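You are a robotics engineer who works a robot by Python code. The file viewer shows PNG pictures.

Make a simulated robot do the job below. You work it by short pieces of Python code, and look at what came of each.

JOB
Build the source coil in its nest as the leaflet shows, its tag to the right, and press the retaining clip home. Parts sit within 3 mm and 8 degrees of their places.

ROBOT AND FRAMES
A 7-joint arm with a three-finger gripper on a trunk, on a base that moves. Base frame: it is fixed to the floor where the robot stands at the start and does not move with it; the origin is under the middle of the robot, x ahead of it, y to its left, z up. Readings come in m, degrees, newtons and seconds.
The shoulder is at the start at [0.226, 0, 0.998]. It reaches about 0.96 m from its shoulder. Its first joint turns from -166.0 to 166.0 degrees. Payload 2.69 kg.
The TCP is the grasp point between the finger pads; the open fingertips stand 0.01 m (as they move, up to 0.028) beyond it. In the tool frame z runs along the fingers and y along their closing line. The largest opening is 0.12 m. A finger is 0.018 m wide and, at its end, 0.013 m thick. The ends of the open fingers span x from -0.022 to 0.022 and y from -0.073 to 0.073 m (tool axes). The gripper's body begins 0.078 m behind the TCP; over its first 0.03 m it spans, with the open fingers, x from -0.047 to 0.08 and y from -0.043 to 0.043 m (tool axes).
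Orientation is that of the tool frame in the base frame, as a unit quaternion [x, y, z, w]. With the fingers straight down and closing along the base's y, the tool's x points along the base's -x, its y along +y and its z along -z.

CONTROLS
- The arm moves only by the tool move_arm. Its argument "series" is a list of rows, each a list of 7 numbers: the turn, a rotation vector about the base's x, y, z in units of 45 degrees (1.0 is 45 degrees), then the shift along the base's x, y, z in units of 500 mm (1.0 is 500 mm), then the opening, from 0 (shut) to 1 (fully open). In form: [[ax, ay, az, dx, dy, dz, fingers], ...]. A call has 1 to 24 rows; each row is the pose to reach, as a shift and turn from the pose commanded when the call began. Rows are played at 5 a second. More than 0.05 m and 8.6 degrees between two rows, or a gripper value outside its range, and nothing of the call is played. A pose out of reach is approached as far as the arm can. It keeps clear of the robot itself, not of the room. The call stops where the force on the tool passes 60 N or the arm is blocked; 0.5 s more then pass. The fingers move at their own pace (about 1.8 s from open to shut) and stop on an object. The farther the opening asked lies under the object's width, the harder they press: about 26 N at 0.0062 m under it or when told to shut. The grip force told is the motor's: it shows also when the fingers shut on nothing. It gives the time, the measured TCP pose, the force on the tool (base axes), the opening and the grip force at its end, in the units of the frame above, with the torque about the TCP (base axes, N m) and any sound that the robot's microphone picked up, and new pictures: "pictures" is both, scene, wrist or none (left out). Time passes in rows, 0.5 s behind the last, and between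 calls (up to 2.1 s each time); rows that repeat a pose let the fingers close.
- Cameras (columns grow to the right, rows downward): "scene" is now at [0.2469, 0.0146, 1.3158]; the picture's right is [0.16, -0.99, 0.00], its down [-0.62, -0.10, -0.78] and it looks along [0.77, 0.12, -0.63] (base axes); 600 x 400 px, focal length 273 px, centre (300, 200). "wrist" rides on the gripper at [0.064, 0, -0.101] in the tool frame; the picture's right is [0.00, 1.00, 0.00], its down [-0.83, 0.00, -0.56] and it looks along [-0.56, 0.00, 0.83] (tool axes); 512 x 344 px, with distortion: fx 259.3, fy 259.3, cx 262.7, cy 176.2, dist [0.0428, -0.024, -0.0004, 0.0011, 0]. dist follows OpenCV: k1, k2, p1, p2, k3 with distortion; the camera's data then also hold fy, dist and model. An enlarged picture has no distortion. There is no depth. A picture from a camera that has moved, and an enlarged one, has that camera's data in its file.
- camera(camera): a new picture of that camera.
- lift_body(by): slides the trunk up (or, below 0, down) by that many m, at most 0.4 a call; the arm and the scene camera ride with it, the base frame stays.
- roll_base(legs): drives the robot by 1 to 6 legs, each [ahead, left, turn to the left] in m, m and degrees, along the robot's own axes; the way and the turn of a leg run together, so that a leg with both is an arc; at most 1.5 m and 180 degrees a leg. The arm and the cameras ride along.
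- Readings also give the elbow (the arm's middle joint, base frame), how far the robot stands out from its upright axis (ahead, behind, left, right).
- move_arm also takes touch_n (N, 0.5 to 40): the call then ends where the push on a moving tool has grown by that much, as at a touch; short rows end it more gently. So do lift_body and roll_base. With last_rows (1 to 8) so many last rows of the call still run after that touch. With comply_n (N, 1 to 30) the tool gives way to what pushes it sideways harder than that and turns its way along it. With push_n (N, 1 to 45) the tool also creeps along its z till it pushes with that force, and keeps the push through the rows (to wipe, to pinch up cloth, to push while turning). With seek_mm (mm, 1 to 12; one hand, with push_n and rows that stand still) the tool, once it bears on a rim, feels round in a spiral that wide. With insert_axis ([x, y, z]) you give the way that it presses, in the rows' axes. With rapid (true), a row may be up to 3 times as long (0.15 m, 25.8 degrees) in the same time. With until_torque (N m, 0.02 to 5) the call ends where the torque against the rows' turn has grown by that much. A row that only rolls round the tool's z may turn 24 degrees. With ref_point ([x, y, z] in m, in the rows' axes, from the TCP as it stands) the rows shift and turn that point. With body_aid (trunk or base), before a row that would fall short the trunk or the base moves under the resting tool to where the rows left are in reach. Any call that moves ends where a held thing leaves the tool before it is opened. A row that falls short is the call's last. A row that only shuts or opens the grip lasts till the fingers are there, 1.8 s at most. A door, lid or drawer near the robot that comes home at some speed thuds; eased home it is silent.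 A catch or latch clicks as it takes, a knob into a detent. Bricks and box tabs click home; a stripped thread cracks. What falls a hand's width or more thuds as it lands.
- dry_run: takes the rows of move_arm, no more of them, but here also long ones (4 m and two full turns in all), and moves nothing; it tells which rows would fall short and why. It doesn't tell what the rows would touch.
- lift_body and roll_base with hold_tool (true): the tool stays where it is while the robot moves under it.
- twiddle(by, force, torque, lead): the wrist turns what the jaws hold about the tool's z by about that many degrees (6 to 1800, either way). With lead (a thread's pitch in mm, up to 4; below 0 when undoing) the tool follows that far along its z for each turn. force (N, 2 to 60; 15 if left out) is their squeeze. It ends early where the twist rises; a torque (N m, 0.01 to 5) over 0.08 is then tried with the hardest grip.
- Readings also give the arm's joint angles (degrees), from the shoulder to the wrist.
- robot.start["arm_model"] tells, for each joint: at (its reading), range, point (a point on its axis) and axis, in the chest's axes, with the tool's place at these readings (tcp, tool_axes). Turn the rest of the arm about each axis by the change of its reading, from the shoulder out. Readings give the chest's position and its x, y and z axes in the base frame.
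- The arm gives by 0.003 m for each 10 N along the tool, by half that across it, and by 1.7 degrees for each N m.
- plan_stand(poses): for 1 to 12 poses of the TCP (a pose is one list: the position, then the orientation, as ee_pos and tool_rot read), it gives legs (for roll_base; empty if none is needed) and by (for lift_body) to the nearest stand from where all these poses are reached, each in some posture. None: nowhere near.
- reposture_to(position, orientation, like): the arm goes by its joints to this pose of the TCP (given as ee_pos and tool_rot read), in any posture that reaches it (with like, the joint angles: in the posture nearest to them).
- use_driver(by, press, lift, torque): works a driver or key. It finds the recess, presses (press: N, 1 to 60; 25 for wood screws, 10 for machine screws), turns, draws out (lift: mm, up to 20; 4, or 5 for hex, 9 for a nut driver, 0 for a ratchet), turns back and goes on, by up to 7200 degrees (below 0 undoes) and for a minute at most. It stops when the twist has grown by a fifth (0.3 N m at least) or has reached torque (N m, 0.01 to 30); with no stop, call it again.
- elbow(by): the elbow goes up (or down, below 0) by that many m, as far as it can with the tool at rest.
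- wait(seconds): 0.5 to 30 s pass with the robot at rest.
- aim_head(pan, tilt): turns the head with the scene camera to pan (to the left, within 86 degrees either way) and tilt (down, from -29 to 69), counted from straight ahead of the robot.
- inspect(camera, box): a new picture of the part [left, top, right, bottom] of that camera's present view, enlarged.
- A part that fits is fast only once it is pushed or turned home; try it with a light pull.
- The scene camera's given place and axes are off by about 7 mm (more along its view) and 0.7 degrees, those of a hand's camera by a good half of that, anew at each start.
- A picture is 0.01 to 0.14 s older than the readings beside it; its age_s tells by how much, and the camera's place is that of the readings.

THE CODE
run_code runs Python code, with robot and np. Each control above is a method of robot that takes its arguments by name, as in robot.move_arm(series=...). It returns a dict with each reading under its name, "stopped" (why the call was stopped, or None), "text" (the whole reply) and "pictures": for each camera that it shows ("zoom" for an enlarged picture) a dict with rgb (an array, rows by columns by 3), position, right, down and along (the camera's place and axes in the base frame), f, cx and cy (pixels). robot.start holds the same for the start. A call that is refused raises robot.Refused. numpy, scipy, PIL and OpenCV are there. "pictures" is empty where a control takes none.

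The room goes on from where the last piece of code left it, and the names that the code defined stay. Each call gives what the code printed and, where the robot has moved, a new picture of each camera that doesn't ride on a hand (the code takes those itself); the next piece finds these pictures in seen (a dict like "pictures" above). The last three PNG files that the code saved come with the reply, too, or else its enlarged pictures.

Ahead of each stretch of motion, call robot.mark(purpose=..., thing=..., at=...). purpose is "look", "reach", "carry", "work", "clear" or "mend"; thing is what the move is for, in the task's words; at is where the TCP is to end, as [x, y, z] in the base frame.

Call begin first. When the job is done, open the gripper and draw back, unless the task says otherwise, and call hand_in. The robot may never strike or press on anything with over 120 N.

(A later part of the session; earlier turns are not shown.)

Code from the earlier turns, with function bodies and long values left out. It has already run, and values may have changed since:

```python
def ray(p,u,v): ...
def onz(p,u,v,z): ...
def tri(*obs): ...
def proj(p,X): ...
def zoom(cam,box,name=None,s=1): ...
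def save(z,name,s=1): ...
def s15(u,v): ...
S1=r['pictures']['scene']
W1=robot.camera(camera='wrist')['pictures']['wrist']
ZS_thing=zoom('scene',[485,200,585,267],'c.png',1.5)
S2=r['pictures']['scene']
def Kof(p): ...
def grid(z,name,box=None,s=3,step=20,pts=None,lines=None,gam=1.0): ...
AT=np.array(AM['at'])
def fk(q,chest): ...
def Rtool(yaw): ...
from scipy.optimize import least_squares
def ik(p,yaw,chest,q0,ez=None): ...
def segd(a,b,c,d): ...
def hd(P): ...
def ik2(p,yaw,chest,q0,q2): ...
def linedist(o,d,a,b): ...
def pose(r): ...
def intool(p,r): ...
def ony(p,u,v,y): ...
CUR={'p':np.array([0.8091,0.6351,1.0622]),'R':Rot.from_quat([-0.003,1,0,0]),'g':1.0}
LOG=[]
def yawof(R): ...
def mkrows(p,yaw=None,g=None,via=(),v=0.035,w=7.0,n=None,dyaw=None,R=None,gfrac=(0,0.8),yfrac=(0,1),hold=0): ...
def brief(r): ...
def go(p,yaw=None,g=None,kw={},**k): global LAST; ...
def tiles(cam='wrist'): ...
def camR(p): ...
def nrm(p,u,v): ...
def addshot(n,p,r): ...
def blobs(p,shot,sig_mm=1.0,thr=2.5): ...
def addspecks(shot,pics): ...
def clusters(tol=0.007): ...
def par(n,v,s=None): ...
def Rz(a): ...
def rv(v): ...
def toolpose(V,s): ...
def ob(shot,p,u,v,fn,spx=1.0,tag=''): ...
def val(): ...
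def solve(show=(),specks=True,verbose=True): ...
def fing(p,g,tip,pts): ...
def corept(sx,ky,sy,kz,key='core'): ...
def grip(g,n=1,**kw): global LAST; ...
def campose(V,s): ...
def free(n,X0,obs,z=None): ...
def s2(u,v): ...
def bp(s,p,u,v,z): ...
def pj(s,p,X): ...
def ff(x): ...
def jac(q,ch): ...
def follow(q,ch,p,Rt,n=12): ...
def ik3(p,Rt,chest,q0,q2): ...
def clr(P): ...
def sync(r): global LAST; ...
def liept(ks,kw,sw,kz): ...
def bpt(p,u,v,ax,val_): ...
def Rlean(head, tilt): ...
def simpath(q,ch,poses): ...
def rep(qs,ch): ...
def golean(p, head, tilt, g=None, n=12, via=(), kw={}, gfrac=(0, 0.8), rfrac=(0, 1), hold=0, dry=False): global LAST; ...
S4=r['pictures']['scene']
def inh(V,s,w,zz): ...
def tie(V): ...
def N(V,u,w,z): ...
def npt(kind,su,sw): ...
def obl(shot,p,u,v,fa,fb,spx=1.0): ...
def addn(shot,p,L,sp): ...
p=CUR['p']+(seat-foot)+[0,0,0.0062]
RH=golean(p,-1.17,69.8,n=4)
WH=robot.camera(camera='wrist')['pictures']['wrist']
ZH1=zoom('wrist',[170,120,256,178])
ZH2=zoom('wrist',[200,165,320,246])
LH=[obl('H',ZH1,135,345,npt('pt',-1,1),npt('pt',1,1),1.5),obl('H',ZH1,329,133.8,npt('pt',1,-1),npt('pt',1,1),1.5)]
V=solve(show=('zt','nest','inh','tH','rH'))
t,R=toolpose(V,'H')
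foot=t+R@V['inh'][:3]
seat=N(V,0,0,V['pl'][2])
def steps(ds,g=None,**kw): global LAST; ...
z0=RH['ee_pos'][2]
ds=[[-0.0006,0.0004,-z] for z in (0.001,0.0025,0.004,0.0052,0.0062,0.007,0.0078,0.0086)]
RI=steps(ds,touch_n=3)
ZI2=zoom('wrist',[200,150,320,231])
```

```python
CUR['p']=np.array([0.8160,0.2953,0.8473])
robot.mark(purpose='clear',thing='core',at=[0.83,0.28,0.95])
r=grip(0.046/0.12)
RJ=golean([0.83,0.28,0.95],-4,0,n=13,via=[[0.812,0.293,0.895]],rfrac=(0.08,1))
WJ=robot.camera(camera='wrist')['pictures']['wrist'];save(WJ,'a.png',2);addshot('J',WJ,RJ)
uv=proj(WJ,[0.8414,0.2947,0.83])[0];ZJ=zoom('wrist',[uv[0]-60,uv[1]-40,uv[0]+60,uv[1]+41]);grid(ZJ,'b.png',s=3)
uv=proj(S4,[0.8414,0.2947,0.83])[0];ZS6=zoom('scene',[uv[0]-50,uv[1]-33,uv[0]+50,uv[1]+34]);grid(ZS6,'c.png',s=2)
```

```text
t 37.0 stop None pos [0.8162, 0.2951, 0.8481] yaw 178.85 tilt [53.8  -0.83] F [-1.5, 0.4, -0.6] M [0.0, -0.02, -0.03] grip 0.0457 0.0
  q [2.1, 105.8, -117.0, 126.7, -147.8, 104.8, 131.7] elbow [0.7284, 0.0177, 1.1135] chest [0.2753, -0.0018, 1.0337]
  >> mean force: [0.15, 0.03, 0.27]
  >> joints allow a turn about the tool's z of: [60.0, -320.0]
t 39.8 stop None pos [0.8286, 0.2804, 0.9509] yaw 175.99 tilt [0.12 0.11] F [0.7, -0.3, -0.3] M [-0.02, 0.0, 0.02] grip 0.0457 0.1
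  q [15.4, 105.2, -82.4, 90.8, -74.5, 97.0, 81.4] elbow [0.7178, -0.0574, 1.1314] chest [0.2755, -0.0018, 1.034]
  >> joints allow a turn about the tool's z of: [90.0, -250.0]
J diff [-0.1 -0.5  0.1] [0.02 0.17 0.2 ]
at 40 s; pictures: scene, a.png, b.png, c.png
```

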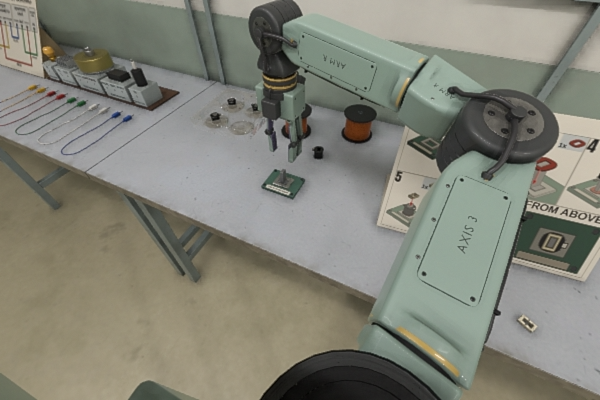

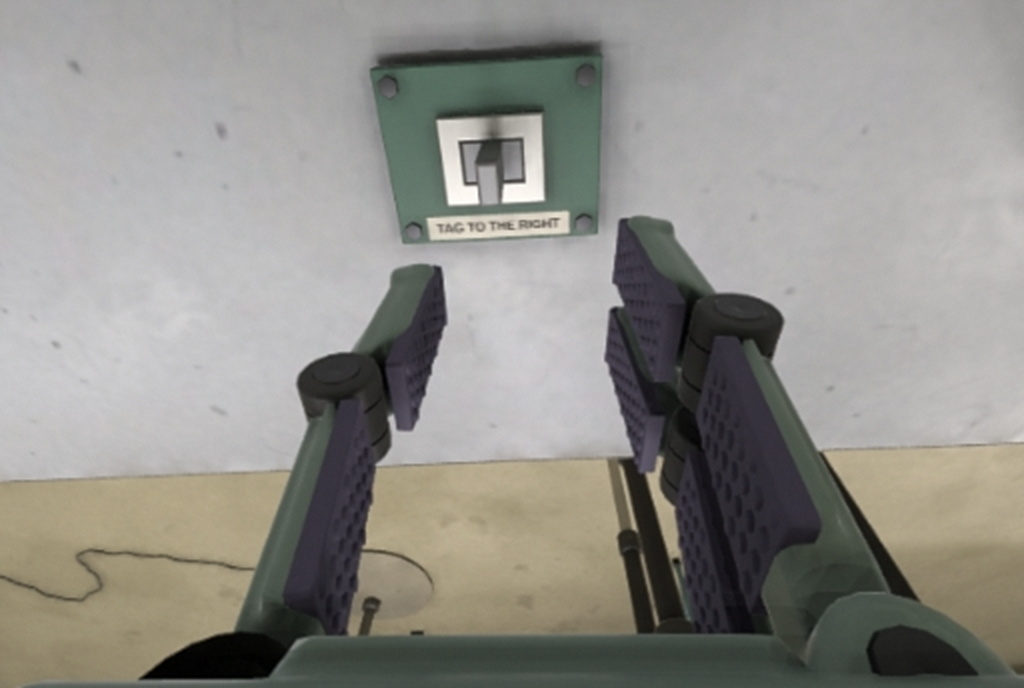

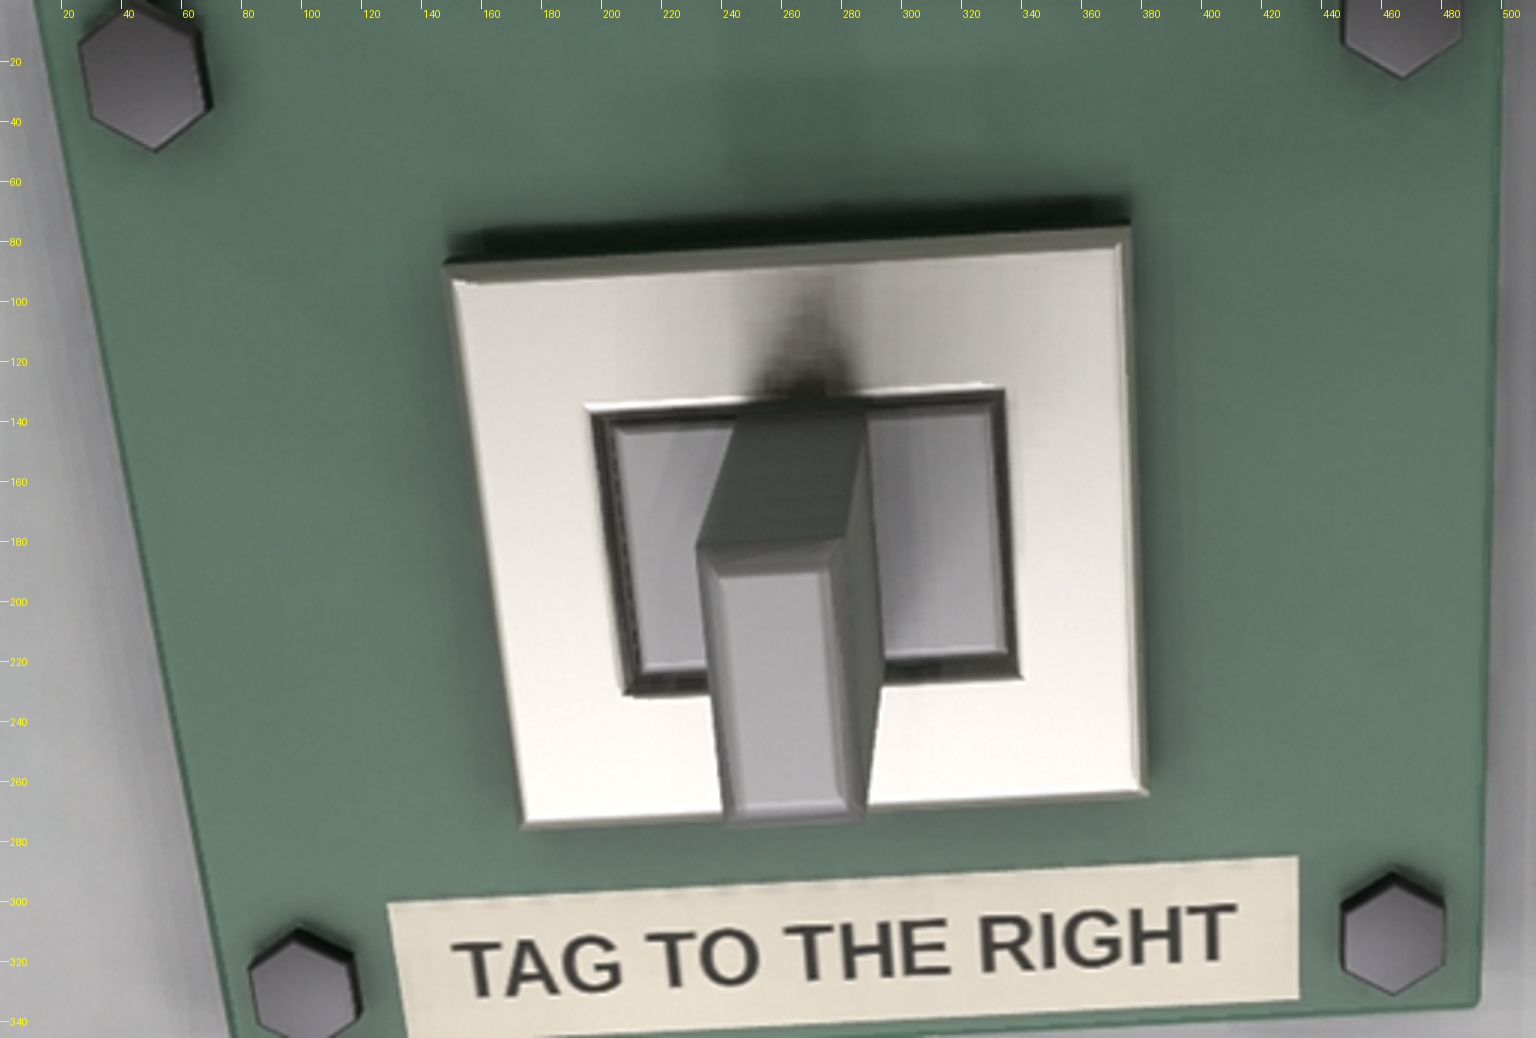

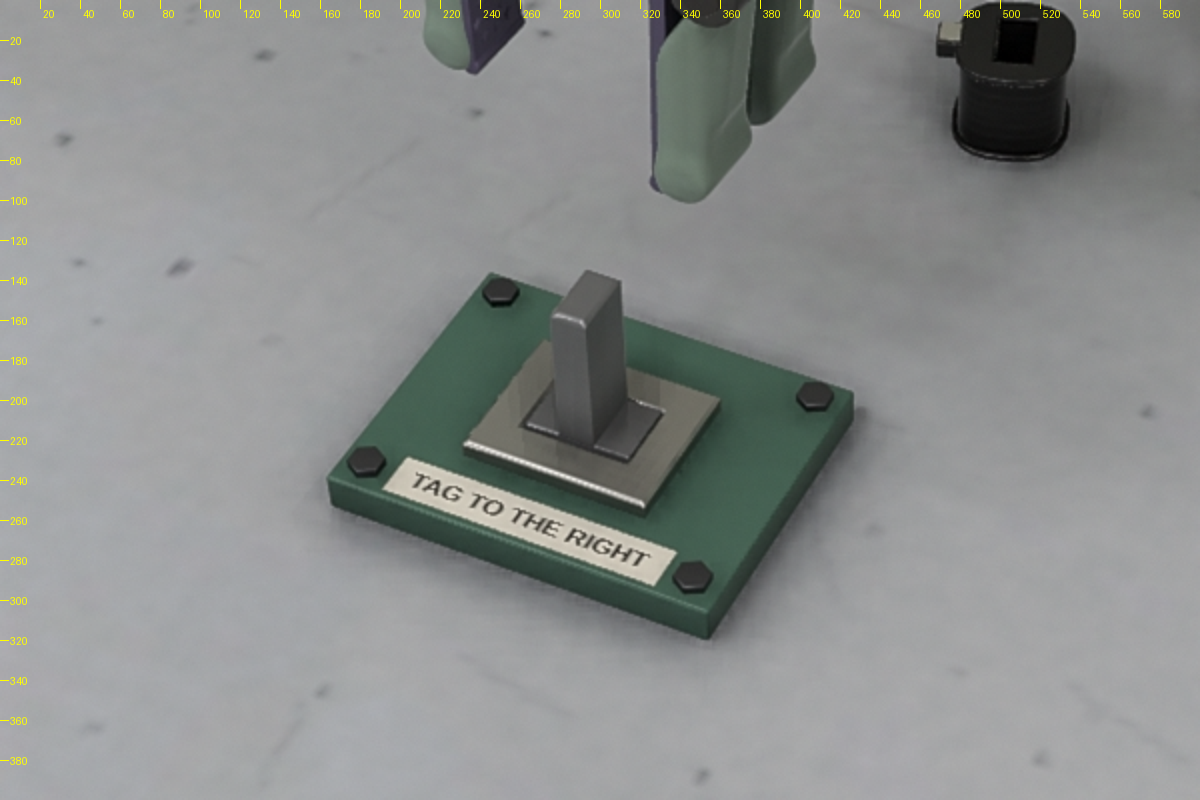

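```python
ZS_edge=zoom('scene',[520,95,600,148]);grid(ZS_edge,'a.png',s=2)
ZS_edge2=zoom('scene',[365,110,445,240]);grid(ZS_edge2,'b.png',s=2)
TLJ=[zoom('wrist',[l,t,l+171,t+115]) for t in (0,105) for l in (0,170,340)];addspecks('J',TLJ)
addn('J',ZJ,[(46.7,24,'bo',1,1),(100.5,331,'bo',-1,1),(464,312.5,'bo',-1,-1),(128.5,300.5,'la',1,1),(432.3,284.8,'la',1,-1),(432.3,332.5,'la',-1,-1),(147.5,88,'ft',1,1),(376.5,75,'ft',1,-1),(172.5,276.5,'ft',-1,1),(383,265,'ft',-1,-1),(196,137,'po',1,1),(335,129,'po',1,-1),(206.5,232,'po',-1,1),(341,226,'po',-1,-1)],0.8)
par('seat',[0,0,0],[0.001,0.001,2]);par('ctop',[0.042,0.0068,0.0032],0.002)
def C(V,u,w,z): return N(V,*(np.r_[V['seat'][:2],V['pl'][2]]+Rz(V['seat'][2])@np.array([u,w,z])))
def cpt(k,su,sw):
    def f(V):
        d=V['cd']
        if k=='foot': return C(V,su*d[0],sw*d[1],d[3])
        if k=='root': return C(V,su*d[0],sw*d[2],d[3])
        if k=='sh': return C(V,su*d[0],sw*d[2],V['csh'][0])
        if k=='top': return C(V,su*V['ctop'][1],sw*V['ctop'][2],V['ctop'][0])
    return f
def addc(shot,p,L,sp):
    for u,v,k,su,sw in L: ob(shot,p,u,v,cpt(k,su,sw),sp,'c'+k)
addc('J',ZJ,[(203,140.5,'foot',1,1),(331,133,'foot',1,-1),(212.5,225,'foot',-1,1),(336.5,218,'foot',-1,-1),(231.5,181,'sh',1,1),(281.5,178,'sh',1,-1),(241.5,276,'sh',-1,1),(288.3,273.5,'sh',-1,-1),(239,191,'top',1,1),(276,188.7,'top',1,-1),(246,269.5,'top',-1,1),(282,267.5,'top',-1,-1)],1.0)
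addn('S4',ZS6,[(250.3,145,'bo',1,1),(407.5,197,'bo',1,-1),(346.5,287.5,'bo',-1,-1),(183,229.5,'bo',-1,1),(203.5,228.5,'la',1,1),(338,275,'la',1,-1),(327.5,292.5,'la',-1,-1),(191.5,244.5,'la',-1,1)],0.7)
addc('S4',ZS6,[(275.3,157.5,'sh',-1,1),(293,163,'sh',-1,-1),(310.7,141,'sh',1,-1)],1.0)
V=solve(show=('cam_t','cam_r','zt','nest','seat','ctop','csh','sc_t','sc_r','inh'))
```

```text
J 38 specks
cam_t [ 0.00281 -0.00119 -0.00212] +- [0.00021 0.00015 0.00037]
cam_r [-0.00477  0.00669  0.0037 ] +- [0.00082 0.00096 0.00089]
zt [0.79966] +- [0.00037]
sc_t [0.00083 0.00478 0.00421] +- [0.00189 0.00186 0.00118]
sc_r [-0.00434  0.00124  0.00724] +- [0.00275 0.00268 0.00201]
csh [0.04057] +- [0.00015]
inh [-2.633000e-02 -4.000000e-05  3.710000e-02  2.024171e+01] +- [3.3000e-04 8.0000e-05 5.2000e-04 2.4713e-01]
nest [ 0.84099  0.29459 -0.99115] +- [0.00029 0.00026 0.07494]
seat [ 0.00026 -0.0003   0.0843 ] +- [1.0000e-04 9.0000e-05 2.8252e-01]
ctop [0.04156 0.00698 0.00329] +- [4.2e-04 9.0e-05 9.0e-05]
cost 163.7 clusters 60 bad [('0', 'nT', [3.6, -0.8])]
at 40 s; pictures: a.png, b.png
```

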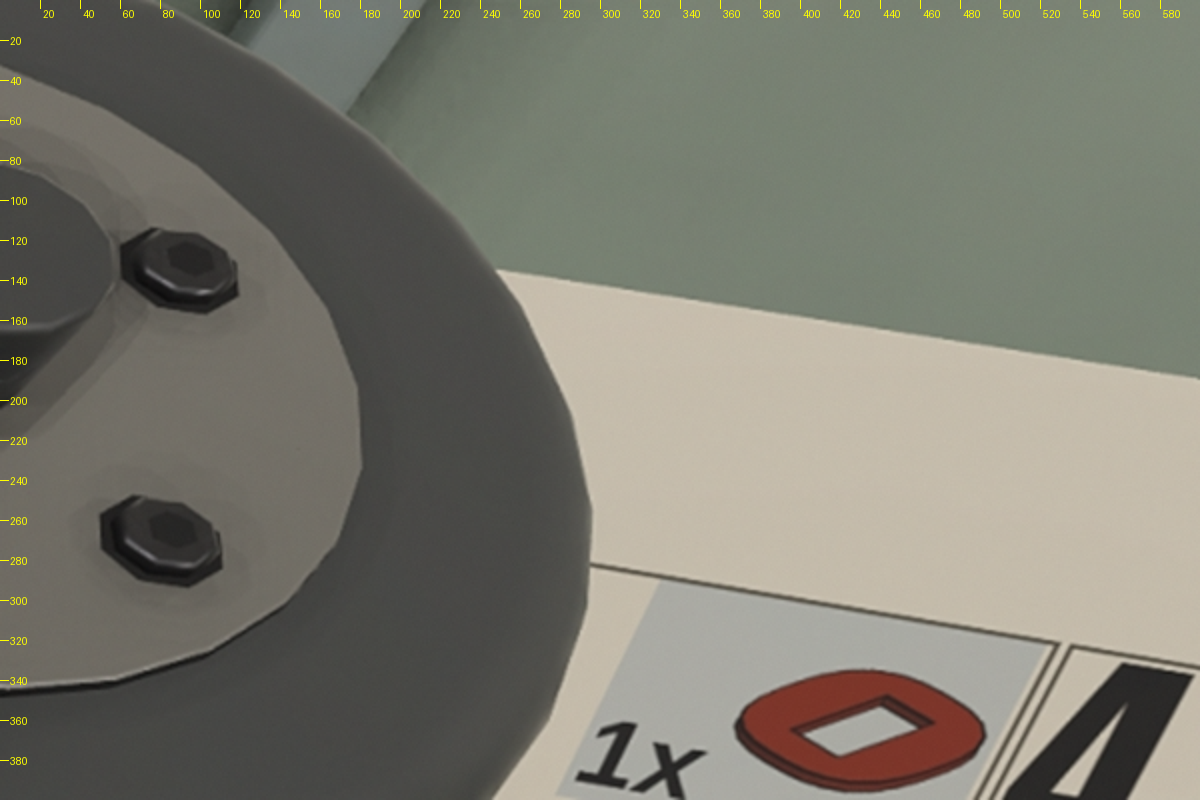

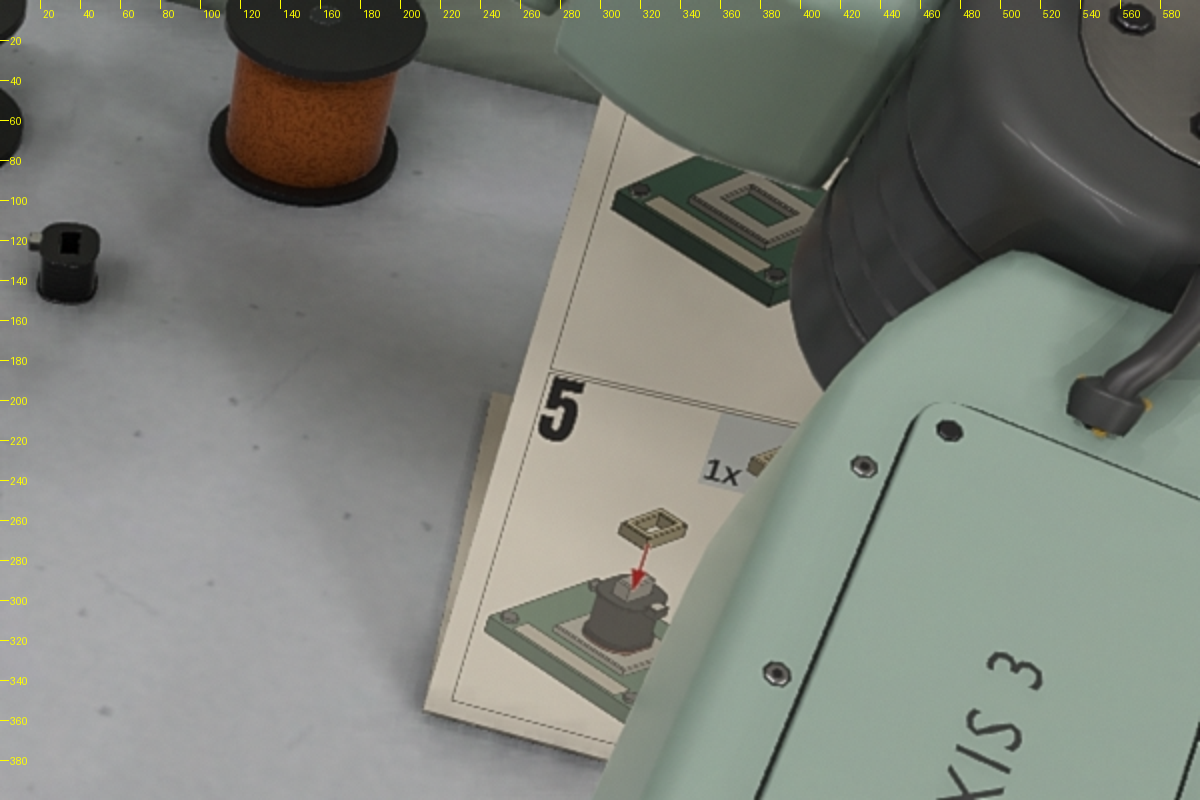

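```python
def LP(x,a,b):
    e=Rz(x[2])@[0,-1,0];n=Rz(x[2])@[1,0,0]
    return np.array([x[0],x[1],V['zt'][0]+0.001])+e*x[3]*a+(n*np.sin(x[5])+np.array([0,0,1])*np.cos(x[5]))*x[4]*b
def ldist(s,p,u,v,A,B):
    c,R=campose(V,s);l=np.cross(R.T@(A-c),R.T@(B-c));return (l@np.r_[nrm(p,u,v),1])/np.hypot(l[0],l[1])*273
def ff(x):
    o=[]
    for s,p,u,v,a,b in [('S2',S2,247.2,155.5,0,1),('S2',S2,354.5,107.3,1,1),('S2',S2,384.5,196.8,1,0),('S2',S2,302.3,274.5,0,0),('S1',S1,577,178,0,1),('S4',ZS_edge2,211,355,0,0)]:
        o+=list((pj(s,p,LP(x,a,b))[0]-[u,v])*273/p['f'])
    o+=[ldist('S4',ZS_edge,250,134.5,LP(x,0,1),LP(x,1,1)),ldist('S4',ZS_edge,599,189,LP(x,0,1),LP(x,1,1)),ldist('S4',ZS_edge2,300,49,LP(x,0,0),LP(x,0,1))]
    return o
s=least_squares(ff,[0.811,0.026,4.5,0.42,0.3,0.52]);LX=s.x;print(LX,np.round(s.fun,1));LT0=LP(LX,0,1);LT1=LP(LX,1,1);print(LT0,LT1)
BOARD=np.array([LP(LX,a,b) for a in np.linspace(0,1,60) for b in np.linspace(0,1,45)])
def bd(a,b): 
    S=a+(b-a)*np.linspace(0,1,40)[:,None];return round(float(np.linalg.norm(S[:,None]-BOARD[None],axis=2).min()),3)
def clr(P): return bd(P[4],P[5]),bd(P[3],P[4])
ZT=V['zt'][0]
WSH=bp('S1',ZS_thing,253.3,165,ZT+0.0115);print('washer',WSH)
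for bx,by in [(0.26,0),(0.29,0),(0.32,0),(0.29,-0.08),(0.33,-0.08),(0.29,0.08)]:
    ch=np.array([bx+0.126,by,1.034]);print(bx,by)
    o=[]
    for q2 in (123,116,110):
        q,P,e=ik3(np.r_[WSH[:2],0.834],Rtool(167),ch,np.array([45,120,-120,80,-45,65,40.]),q2);o.append((q[[1,2]].round(0).tolist(),clr(P)))
    print('  washer',o)
    o=[]
    for nm,p,yaw,qq in [('nest',[0.841,0.294,0.85],179,AT+[0,0,0,0,0,0,180]),('bob',[0.994,0.253,0.835],108,AT+[0,0,0,0,0,0,220])]:
        q,P,e=ik3(np.array(p),Rtool(yaw),ch,qq,104);o.append((nm,q.round(0).tolist(),clr(P)))
    print('  ',o)
```

```text
[0.80979607 0.03083791 4.7673206  0.424672   0.30139264 0.50606042] [ 1.2 -0.   0.2  0.4 -0.3 -0.4  0.1  0.6 -0.5 -0.8  0.  -0.2 -0.1  0.
  0. ]
[0.95538627 0.04297984 1.06427541] [ 0.99068053 -0.38022297  1.06427541]
washer [ 1.11913732 -0.07805875  0.81115904]
0.26 0
  washer [([122.0, -147.0], (0.073, 0.131)), ([116.0, -129.0], (0.059, 0.115)), ([110.0, -116.0], (0.045, 0.099))]
   [('nest', [17.0, 104.0, -92.0, 111.0, -78.0, 83.0, 95.0], (0.11, 0.11)), ('bob', [17.0, 104.0, -100.0, 88.0, -75.0, 81.0, 141.0], (0.055, 0.066))]
0.29 0
  washer [([123.0, -135.0], (0.075, 0.131)), ([116.0, -121.0], (0.061, 0.111)), ([110.0, -111.0], (0.046, 0.094))]
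   [('nest', [16.0, 104.0, -91.0, 116.0, -78.0, 83.0, 100.0], (0.093, 0.093)), ('bob', [19.0, 104.0, -98.0, 94.0, -76.0, 81.0, 145.0], (0.044, 0.054))]
0.32 0
  washer [([123.0, -127.0], (0.077, 0.128)), ([116.0, -116.0], (0.062, 0.107)), ([110.0, -108.0], (0.048, 0.089))]
   [('nest', [16.0, 104.0, -90.0, 120.0, -78.0, 83.0, 105.0], (0.078, 0.077)), ('bob', [20.0, 104.0, -97.0, 100.0, -77.0, 81.0, 150.0], (0.039, 0.045))]
0.29 -0.08
  washer [([123.0, -134.0], (0.078, 0.127)), ([116.0, -120.0], (0.064, 0.104)), ([110.0, -111.0], (0.049, 0.084))]
   [('nest', [3.0, 104.0, -93.0, 104.0, -77.0, 83.0, 101.0], (0.089, 0.089)), ('bob', [6.0, 104.0, -101.0, 84.0, -75.0, 81.0, 147.0], (0.042, 0.05))]
0.33 -0.08
  washer [([123.0, -124.0], (0.081, 0.123)), ([116.0, -114.0], (0.067, 0.098)), ([110.0, -106.0], (0.052, 0.077))]
   [('nest', [2.0, 104.0, -92.0, 110.0, -77.0, 83.0, 107.0], (0.071, 0.069)), ('bob', [8.0, 104.0, -98.0, 92.0, -76.0, 81.0, 154.0], (0.039, 0.043))]
0.29 0.08
  washer [([123.0, -141.0], (0.074, 0.133)), ([116.0, -124.0], (0.058, 0.117)), ([110.0, -114.0], (0.044, 0.103))]
   [('nest', [30.0, 104.0, -89.0, 125.0, -78.0, 83.0, 96.0], (0.108, 0.108)), ('bob', [31.0, 104.0, -96.0, 102.0, -77.0, 81.0, 141.0], (0.054, 0.065))]
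at 40 s; pictures: none, as the robot has not moved
```

```python
def armclr(r):
    P,t,R=fk(np.array(r['joint angles']),np.array(r['chest position']));print('  clearance forearm/elbow axis to board',clr(P),'wrist',P[5].round(3))
print('wall',bp('1',W1,200,279,ZT),bp('S1',ZS_thing,*s15(500,17),ZT))
robot.mark(purpose='reach',thing='red washer',at=[1.119,-0.078,0.834])
r=golean([0.955,0.175,1.0],-13,0,n=7);armclr(r)
P,t,R=fk(np.array(r['joint angles']),np.array(r['chest position'])+[0.15,-0.03,0]);print('after roll',clr(P),P[3])
```

```text
wall [1.26524867 0.49585789 0.79965904] [ 1.25317351 -0.17795147  0.79965904]
t 41.7 stop None pos [0.9542, 0.1738, 1.0012] yaw 167.14 tilt [-0.09  0.24] F [0.1, 0.0, 0.1] M [-0.03, 0.03, -0.01] grip 0.0457 0.2
  q [18.4, 107.8, -83.1, 66.9, -75.7, 102.8, 64.3] elbow [0.7116, -0.0758, 1.1482] chest [0.2754, -0.0017, 1.034]
  >> joints allow a turn about the tool's z of: [110.0, -230.0]
  clearance forearm/elbow axis to board (0.167, 0.193) wrist [0.956 0.174 1.238]
after roll (0.118, 0.114) [ 0.86046986 -0.10626247  1.14808657]
at 42 s; pictures: scene
```

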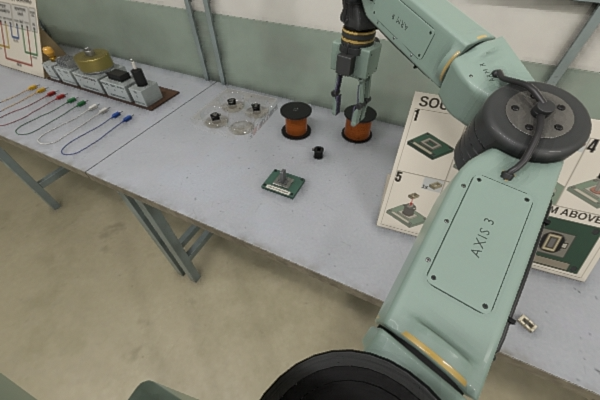

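```python
def elbclr(q,ch):
    P,t,R=fk(np.array(q),np.array(ch));a=np.cross(P[3]-P[2],P[4]-P[3]);a/=np.linalg.norm(a)
    D=BOARD-P[3];ax=np.abs(D@a);ra=np.sqrt(np.maximum((D**2).sum(1)-ax**2,0))
    return round(float(np.hypot(np.maximum(ax-0.075,0),np.maximum(ra-0.055,0)).min()),3)
q=np.array(LAST['joint angles']);ch=np.array(LAST['chest position'])
c=elbclr(q,ch+[0.14,-0.03,0]);print('elbow housing clearance',c)
qs=follow(q,ch+[0.14,-0.03,0],np.array([1.119,-0.078,0.99]),Rtool(167),n=5);qs+=follow(qs[-1],ch+[0.14,-0.03,0],np.array([1.119,-0.078,0.885]),Rtool(167),n=4)
for x in qs: print(x.round(0),elbclr(x,ch+[0.14,-0.03,0]),clr(fk(x,ch+[0.14,-0.03,0])[0]))
if c>0.03:
    r=sync(robot.roll_base(legs=[[0.14,-0.03,0]]));armclr(r)
```

```text
elbow housing clearance 0.051
[ 24. 107. -82.  69. -76. 103.  61.] 0.059 (0.119, 0.118)
[ 29. 107. -82.  71. -76. 103.  58.] 0.068 (0.118, 0.118)
[ 33. 107. -82.  71. -77. 103.  54.] 0.078 (0.118, 0.119)
[ 37. 106. -82.  70. -77. 103.  49.] 0.087 (0.118, 0.12)
[ 40. 106. -82.  69. -78. 103.  44.] 0.096 (0.117, 0.122)
[ 41. 104. -83.  71. -79. 101.  45.] 0.091 (0.099, 0.107)
[ 42. 102. -84.  73. -81.  99.  46.] 0.086 (0.08, 0.093)
[ 42. 100. -85.  75. -82.  97.  46.] 0.081 (0.06, 0.08)
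[ 43.  98. -87.  76. -83.  95.  47.] 0.076 (0.041, 0.07)
t 43.3 stop None pos [1.0946, 0.1462, 1.0008] yaw 167.26 tilt [0.01 0.11] F [0.3, -0.1, 0.2] M [-0.02, -0.01, 0.04] grip 0.0457 0.0
  q [18.4, 107.8, -83.2, 67.0, -75.8, 102.8, 64.4] elbow [0.849, -0.1003, 1.1463] chest [0.4141, -0.0324, 1.0329]
  clearance forearm/elbow axis to board (0.118, 0.116) wrist [1.094 0.144 1.236]
at 43 s; pictures: scene
```

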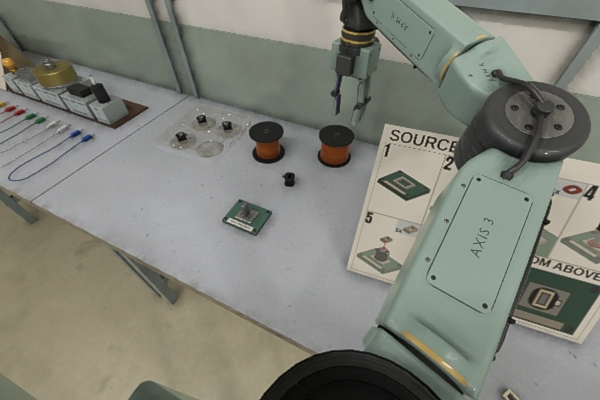

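```python
CUR['p']=np.array([1.095,0.146,1.0])
r=golean([1.119,-0.078,0.955],-13,0,n=9,via=[[1.115,0.01,0.995]]);armclr(r)
RK=sync(robot.elbow(by=0.125));armclr(RK)
WK=robot.camera(camera='wrist')['pictures']['wrist'];save(WK,'a.png',2);addshot('K',WK,RK)
uv=proj(WK,WSH)[0];ZK=zoom('wrist',[uv[0]-50,uv[1]-34,uv[0]+50,uv[1]+34]);grid(ZK,'b.png',s=3)
```

```text
t 45.5 stop None pos [1.1176, -0.0763, 0.9551] yaw 167.26 tilt [0.03 0.23] F [0.1, -0.2, -0.4] M [0.02, -0.02, 0.01] grip 0.0457 0.1
  q [41.5, 103.3, -83.6, 71.6, -78.9, 100.0, 44.9] elbow [0.7991, -0.2366, 1.1189] chest [0.4144, -0.0326, 1.0329]
  >> joints allow a turn about the tool's z of: [130.0, -210.0]
  clearance forearm/elbow axis to board (0.093, 0.104) wrist [ 1.118 -0.081  1.189]
t 46.7 stop None pos [1.1175, -0.0767, 0.9542] yaw 167.26 tilt [0.01 0.11] F [0.8, 0.4, -0.1] M [-0.02, -0.01, 0.01] grip 0.0457 0.1
  q [38.3, 123.1, -113.2, 71.5, -50.8, 82.0, 36.5] elbow [0.7776, -0.1967, 1.2188] chest [0.4142, -0.0323, 1.0328]
  >> out of reach, approached as far as the arm can: row 1
  clearance forearm/elbow axis to board (0.146, 0.178) wrist [ 1.118 -0.081  1.19 ]
K diff [ 1.  -0.5  0.5] [ 0.08  0.06 -0.2 ]
at 47 s; pictures: scene, a.png, b.png
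```

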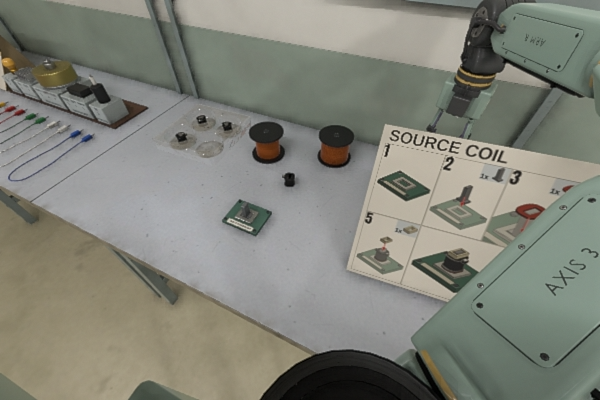

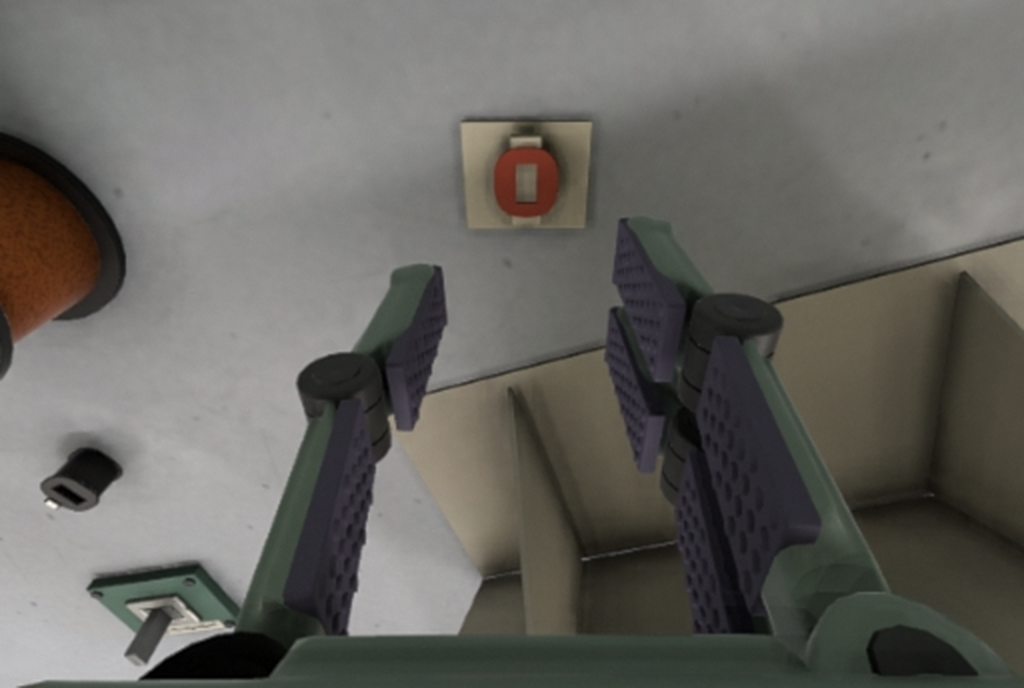

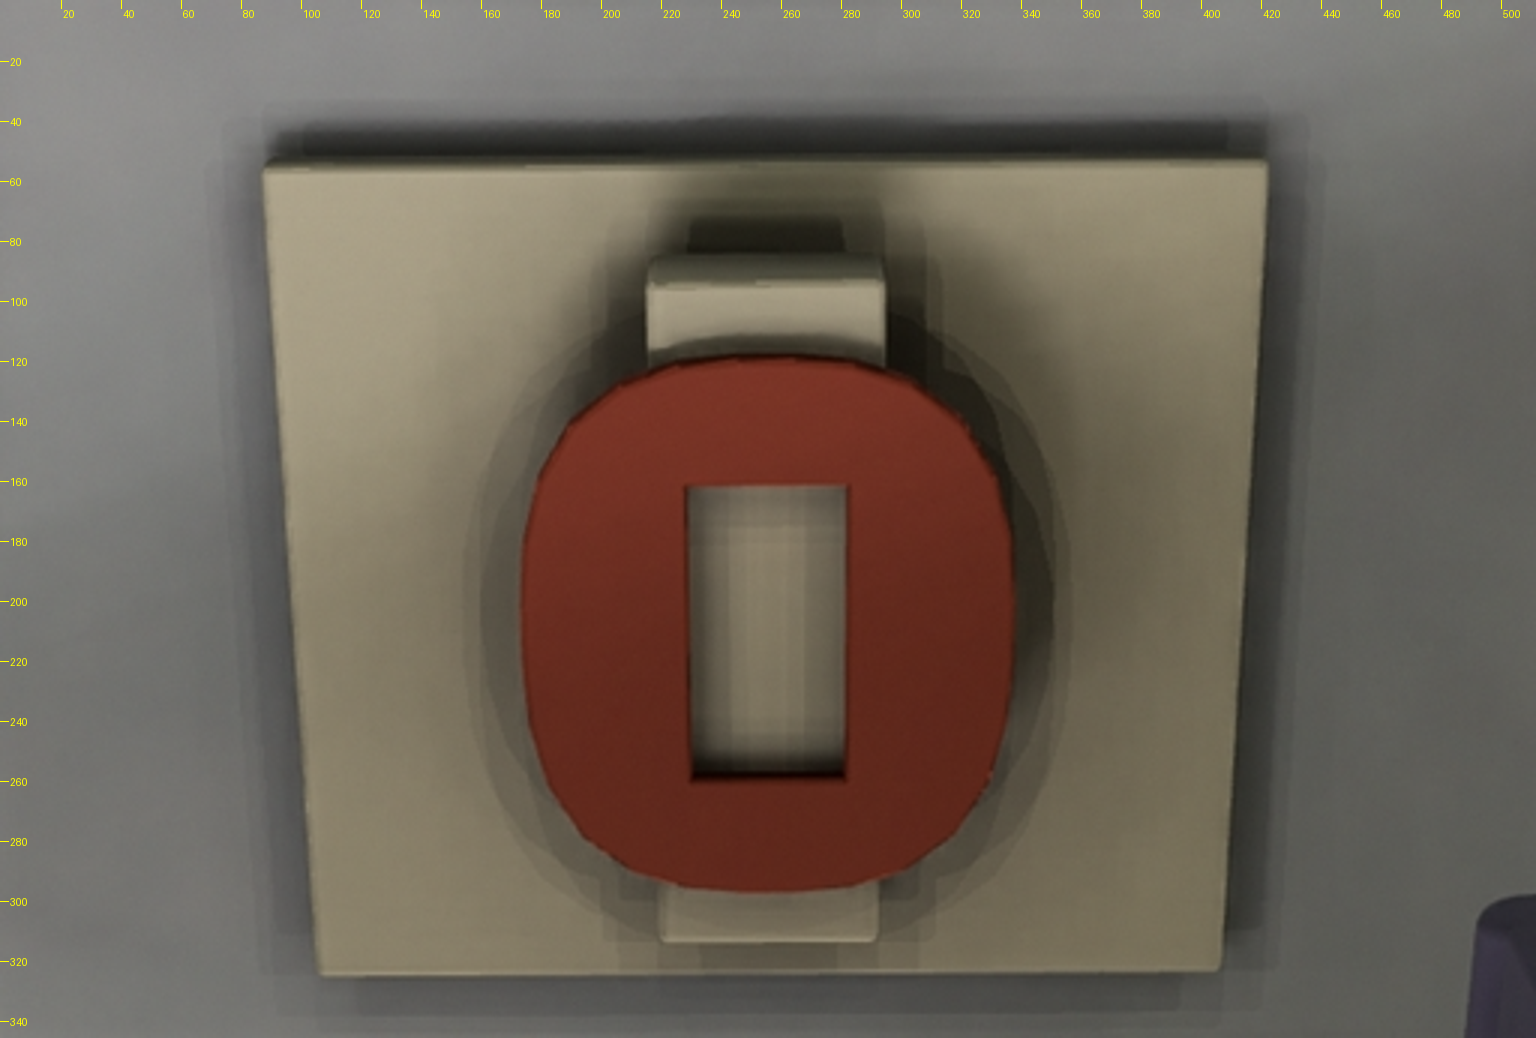

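```python
par('wsh',[1.119,-0.078,0.811,-13]);par('wd',[0.0088,0.0048,0.016,0.015],0.003);par('rst',[1.119,-0.078,0.0015,-13,0.025,0.03],[.01,.01,0.001,5,.01,.01])
def wpt(su,sw,k=0): return lambda V:V['wsh'][:3]+Rz(V['wsh'][3])@np.array([su*V['wd'][k],sw*V['wd'][k+1],0])
def rpt(su,sw): return lambda V:np.r_[V['rst'][:2],V['zt']+V['rst'][2]]+Rz(V['rst'][3])@np.array([su*V['rst'][4],sw*V['rst'][5],0])
for u,v,a in [(227.7,161,(1,1)),(283,161,(1,-1)),(229.5,260.5,(-1,1)),(282,260.3,(-1,-1))]: ob('K',ZK,u,v,wpt(*a),0.7,'w')
for u,v,a in [(255,119.5,(1,0,2)),(256,297,(-1,0,2)),(173,209,(0,1,2)),(338,209,(0,-1,2))]: ob('K',ZK,u,v,wpt(*a),1.5,'wo')
for u,v,a in [(235.8,148,(1,1)),(262,154.5,(1,-1)),(244.5,175.5,(-1,1)),(271.3,181.5,(-1,-1))]: ob('S1',ZS_thing,u,v,wpt(*a),0.7,'w')
for u,v,a in [(87.5,56,(1,1)),(422.5,54,(1,-1)),(105.5,325,(-1,1)),(407,323,(-1,-1))]: ob('K',ZK,u,v,rpt(*a),0.8,'r')
for u,v,a in [(151.5,126.5,(1,1)),(308.5,161,(1,-1)),(171,202.5,(-1,1)),(338,240.5,(-1,-1))]: ob('S1',ZS_thing,u,v,rpt(*a),0.7,'r')
V=solve(show=('zt','wsh','wd','rst','tK'))
t,R=toolpose(V,'K');print(t,V['wsh'][:3]-t,np.degrees(np.arctan2(R[0,1],-R[1,1])))
d=V['wsh'][:3]-t
r=golean([CUR['p'][0]+d[0],CUR['p'][1]+d[1],0.875],-13+V['wsh'][3]-np.degrees(np.arctan2(R[0,1],-R[1,1])),0,n=4);armclr(r);RL=r
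WL=robot.camera(camera='wrist')['pictures']['wrist'];addshot('L',WL,RL)
ZL_=zoom('wrist',[200,85,330,172]);grid(ZL_,'b.png',s=3)
```

```text
zt [0.79968] +- [0.00036]
wsh [  1.11705  -0.07645   0.81203 -12.7841 ] +- [0.00065 0.00061 0.00075 0.29281]
wd [0.0089  0.00489 0.01591 0.015  ] +- [7.0e-05 6.0e-05 1.9e-04 2.0e-04]
rst [ 1.116970e+00 -7.644000e-02  2.220000e-03 -1.264611e+01  2.477000e-02
  2.984000e-02] +- [6.6000e-04 6.2000e-04 6.8000e-04 1.4384e-01 9.0000e-05 9.0000e-05]
tK [ 1.4e-04 -2.0e-05 -1.5e-04] +- [0.00057 0.00055 0.00055]
cost 174.3 clusters 63 bad [('0', 'nT', [3.7, -0.8])]
[ 1.11816018 -0.07696951  0.95429949] [-0.00110541  0.00052288 -0.14226593] -12.89826622163134
t 47.9 stop None pos [1.1165, -0.0768, 0.8756] yaw 167.26 tilt [0.01 0.11] F [-0.6, 0.6, 0.2] M [0.03, 0.01, 0.01] grip 0.0457 0.2
  q [41.6, 110.2, -104.3, 76.4, -66.6, 81.7, 43.6] elbow [0.7955, -0.2316, 1.1478] chest [0.4152, -0.0312, 1.0323]
  >> joints allow a turn about the tool's z of: [130.0, -210.0]
  clearance forearm/elbow axis to board (0.07, 0.105) wrist [ 1.118 -0.078  1.11 ]
L diff [ 1.6 -0.7 -0.9] [ 0.03 -0.   -0.03]
at 48 s; pictures: scene, b.png
```

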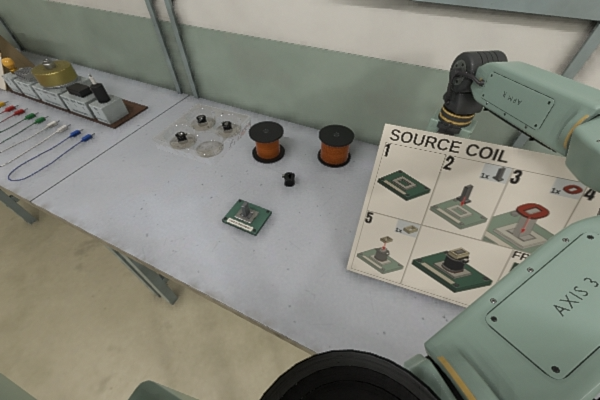

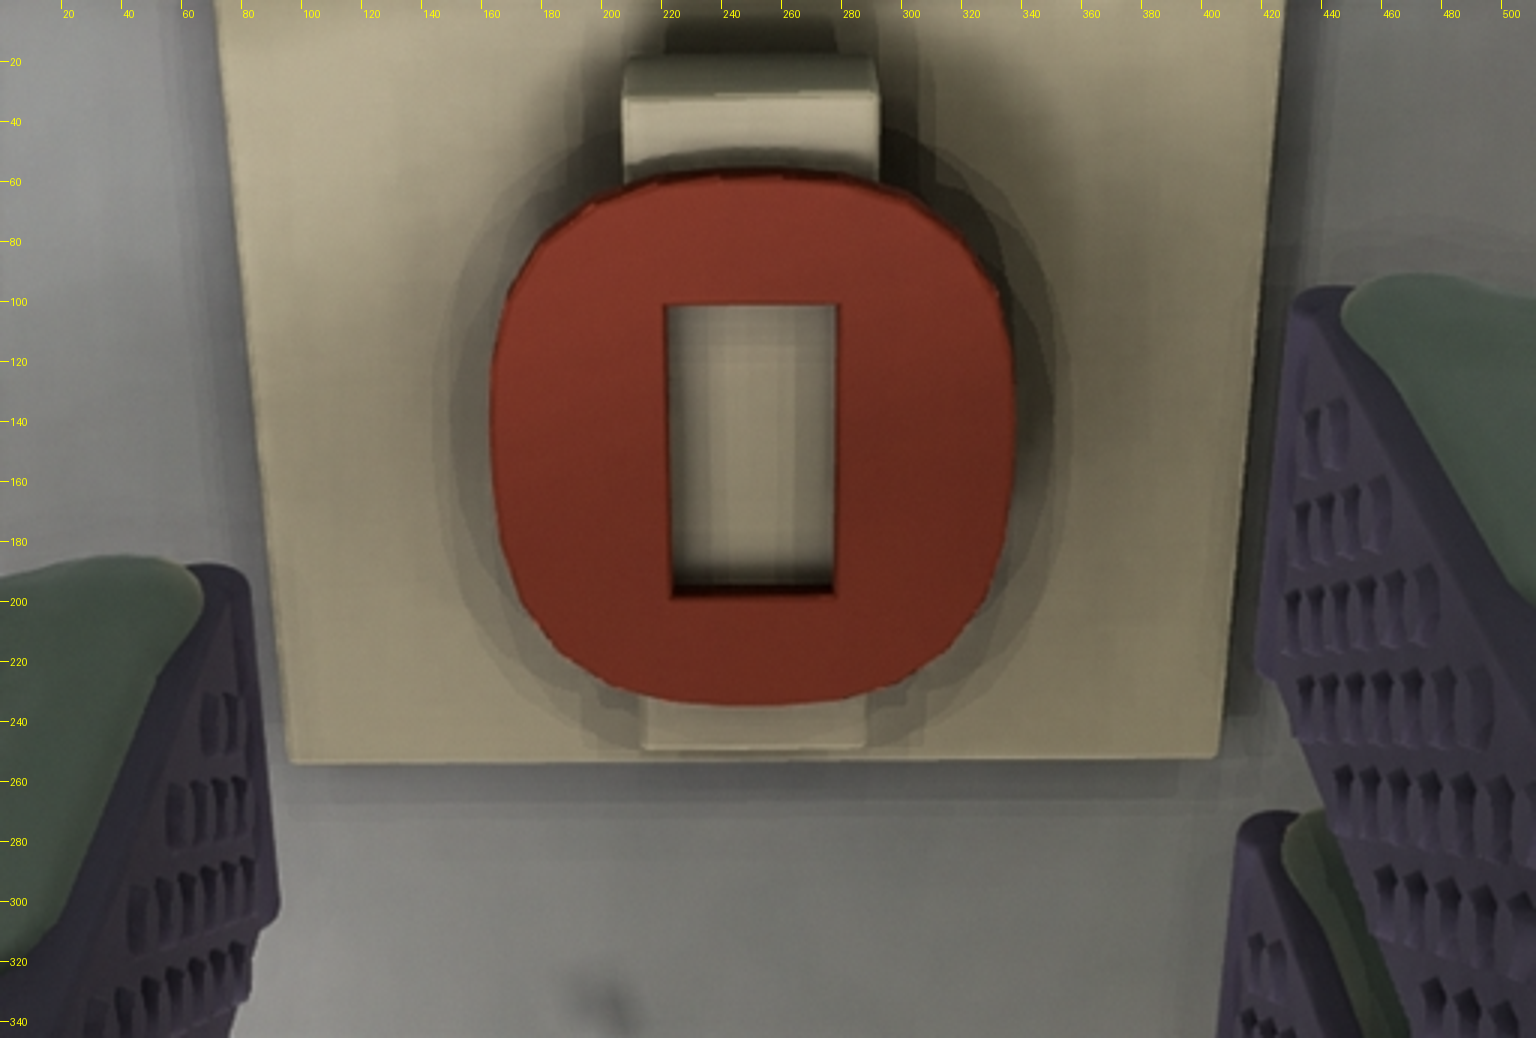

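```python
for u,v,a in [(220.5,101,(1,1)),(279.5,101,(1,-1)),(223,199.5,(-1,1)),(278.3,199,(-1,-1))]: ob('L',ZL_,u,v,wpt(*a),0.7,'w')
for u,v,a in [(250,59,(1,0,2)),(250.5,234.7,(-1,0,2)),(162.8,151,(0,1,2)),(338,151,(0,-1,2))]: ob('L',ZL_,u,v,wpt(*a),1.5,'wo')
for u,v,a in [(95.5,254.5,(-1,1)),(406,252.5,(-1,-1))]: ob('L',ZL_,u,v,rpt(*a),0.8,'r')
par('tip46',0.0279,0.001)
fing(ZL_,0.0457,'tip46',[((82,190),(0,1,-1)),((93.5,305),(0,-1,-1)),((430,97),(1,1,1)),((417.5,224),(2,1,1)),((412,272),(2,-1,1))])
V=solve(show=('zt','wsh','wd','rst','tL','tip46','tip35','cam_t'))
t,R=toolpose(V,'L');print(t,R.T@(V['wsh'][:3]-t),np.degrees(np.arctan2(R[0,1],-R[1,1])))
r=sync(robot.elbow(by=0.07));armclr(r)
r=grip(0.039/0.12);armclr(r)
```

```text
cam_t [ 0.00287 -0.00119 -0.00213] +- [0.0002  0.00014 0.00035]
zt [0.79964] +- [0.00036]
tip35 [0.02717] +- [0.00045]
wsh [  1.11732  -0.0768    0.81207 -12.6307 ] +- [0.00049 0.00044 0.00068 0.21436]
wd [0.00889 0.00489 0.01589 0.015  ] +- [5.0e-05 4.0e-05 1.4e-04 1.4e-04]
rst [ 1.117230e+00 -7.681000e-02  2.310000e-03 -1.257601e+01  2.478000e-02
  2.988000e-02] +- [4.9000e-04 4.5000e-04 6.2000e-04 1.2423e-01 9.0000e-05 9.0000e-05]
tip46 [0.02694] +- [0.00044]
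tL [-0.00014  0.00035 -0.00023] +- [0.00045 0.00043 0.00047]
cost 178.0 clusters 63 bad [('0', 'nT', [3.7, -0.8])]
[ 1.11716426 -0.07678433  0.8749337 ] [0.00017654 0.00013666 0.06286215] -12.817596190670963
t 49.0 stop None pos [1.1165, -0.0764, 0.8761] yaw 167.26 tilt [0.03 0.23] F [0.1, -1.2, -0.3] M [0.0, -0.01, -0.03] grip 0.0457 0.1
  q [34.7, 123.3, -126.0, 76.4, -45.9, 69.5, 35.2] elbow [0.788, -0.1833, 1.2139] chest [0.4134, -0.0315, 1.0338]
  clearance forearm/elbow axis to board (0.099, 0.149) wrist [ 1.116 -0.078  1.112]
t 49.5 stop None pos [1.1174, -0.0764, 0.8747] yaw 167.26 tilt [0.03 0.23] F [0.3, -0.2, 0.4] M [0.02, 0.02, 0.04] grip 0.0393 0.2
  q [34.8, 123.1, -125.9, 76.3, -46.0, 69.6, 35.2] elbow [0.7888, -0.1892, 1.2156] chest [0.4135, -0.0316, 1.0338]
  >> mean force: [-0.27, 0.09, -0.11]
  >> joints allow a turn about the tool's z of: [130.0, -210.0]
  clearance forearm/elbow axis to board (0.098, 0.148) wrist [ 1.117 -0.079  1.111]
at 50 s; pictures: scene
```

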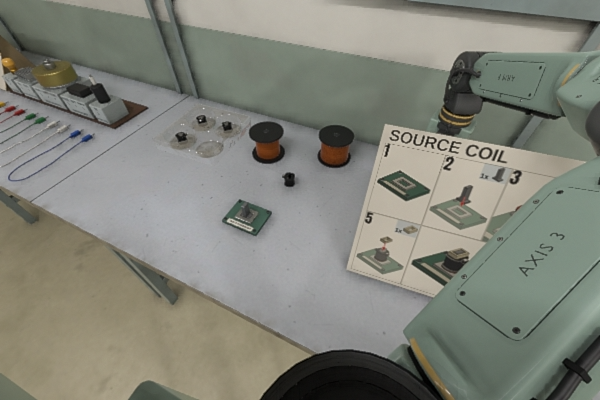

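```python
RM=sync(robot.lift_body(by=-0.040,touch_n=4));armclr(RM)
WM=robot.camera(camera='wrist')['pictures']['wrist'];addshot('M',WM,RM)
ZM=zoom('wrist',[195,100,335,194]);grid(ZM,'b.png',s=3)
```

```text
t 52.5 stop None pos [1.1176, -0.0769, 0.8355] yaw 167.26 tilt [0.03 0.23] F [-0.1, -1.0, 0.5] M [0.0, 0.01, -0.02] grip 0.0393 0.0
  q [34.4, 123.6, -126.9, 76.4, -45.1, 69.1, 34.8] elbow [0.7861, -0.1827, 1.1731] chest [0.4153, -0.0314, 0.9947]
  clearance forearm/elbow axis to board (0.063, 0.115) wrist [ 1.118 -0.079  1.071]
M diff [ 0.8 -0.5  0.2] [ 0.06  0.07 -0.17]
at 53 s; pictures: scene, b.png
```

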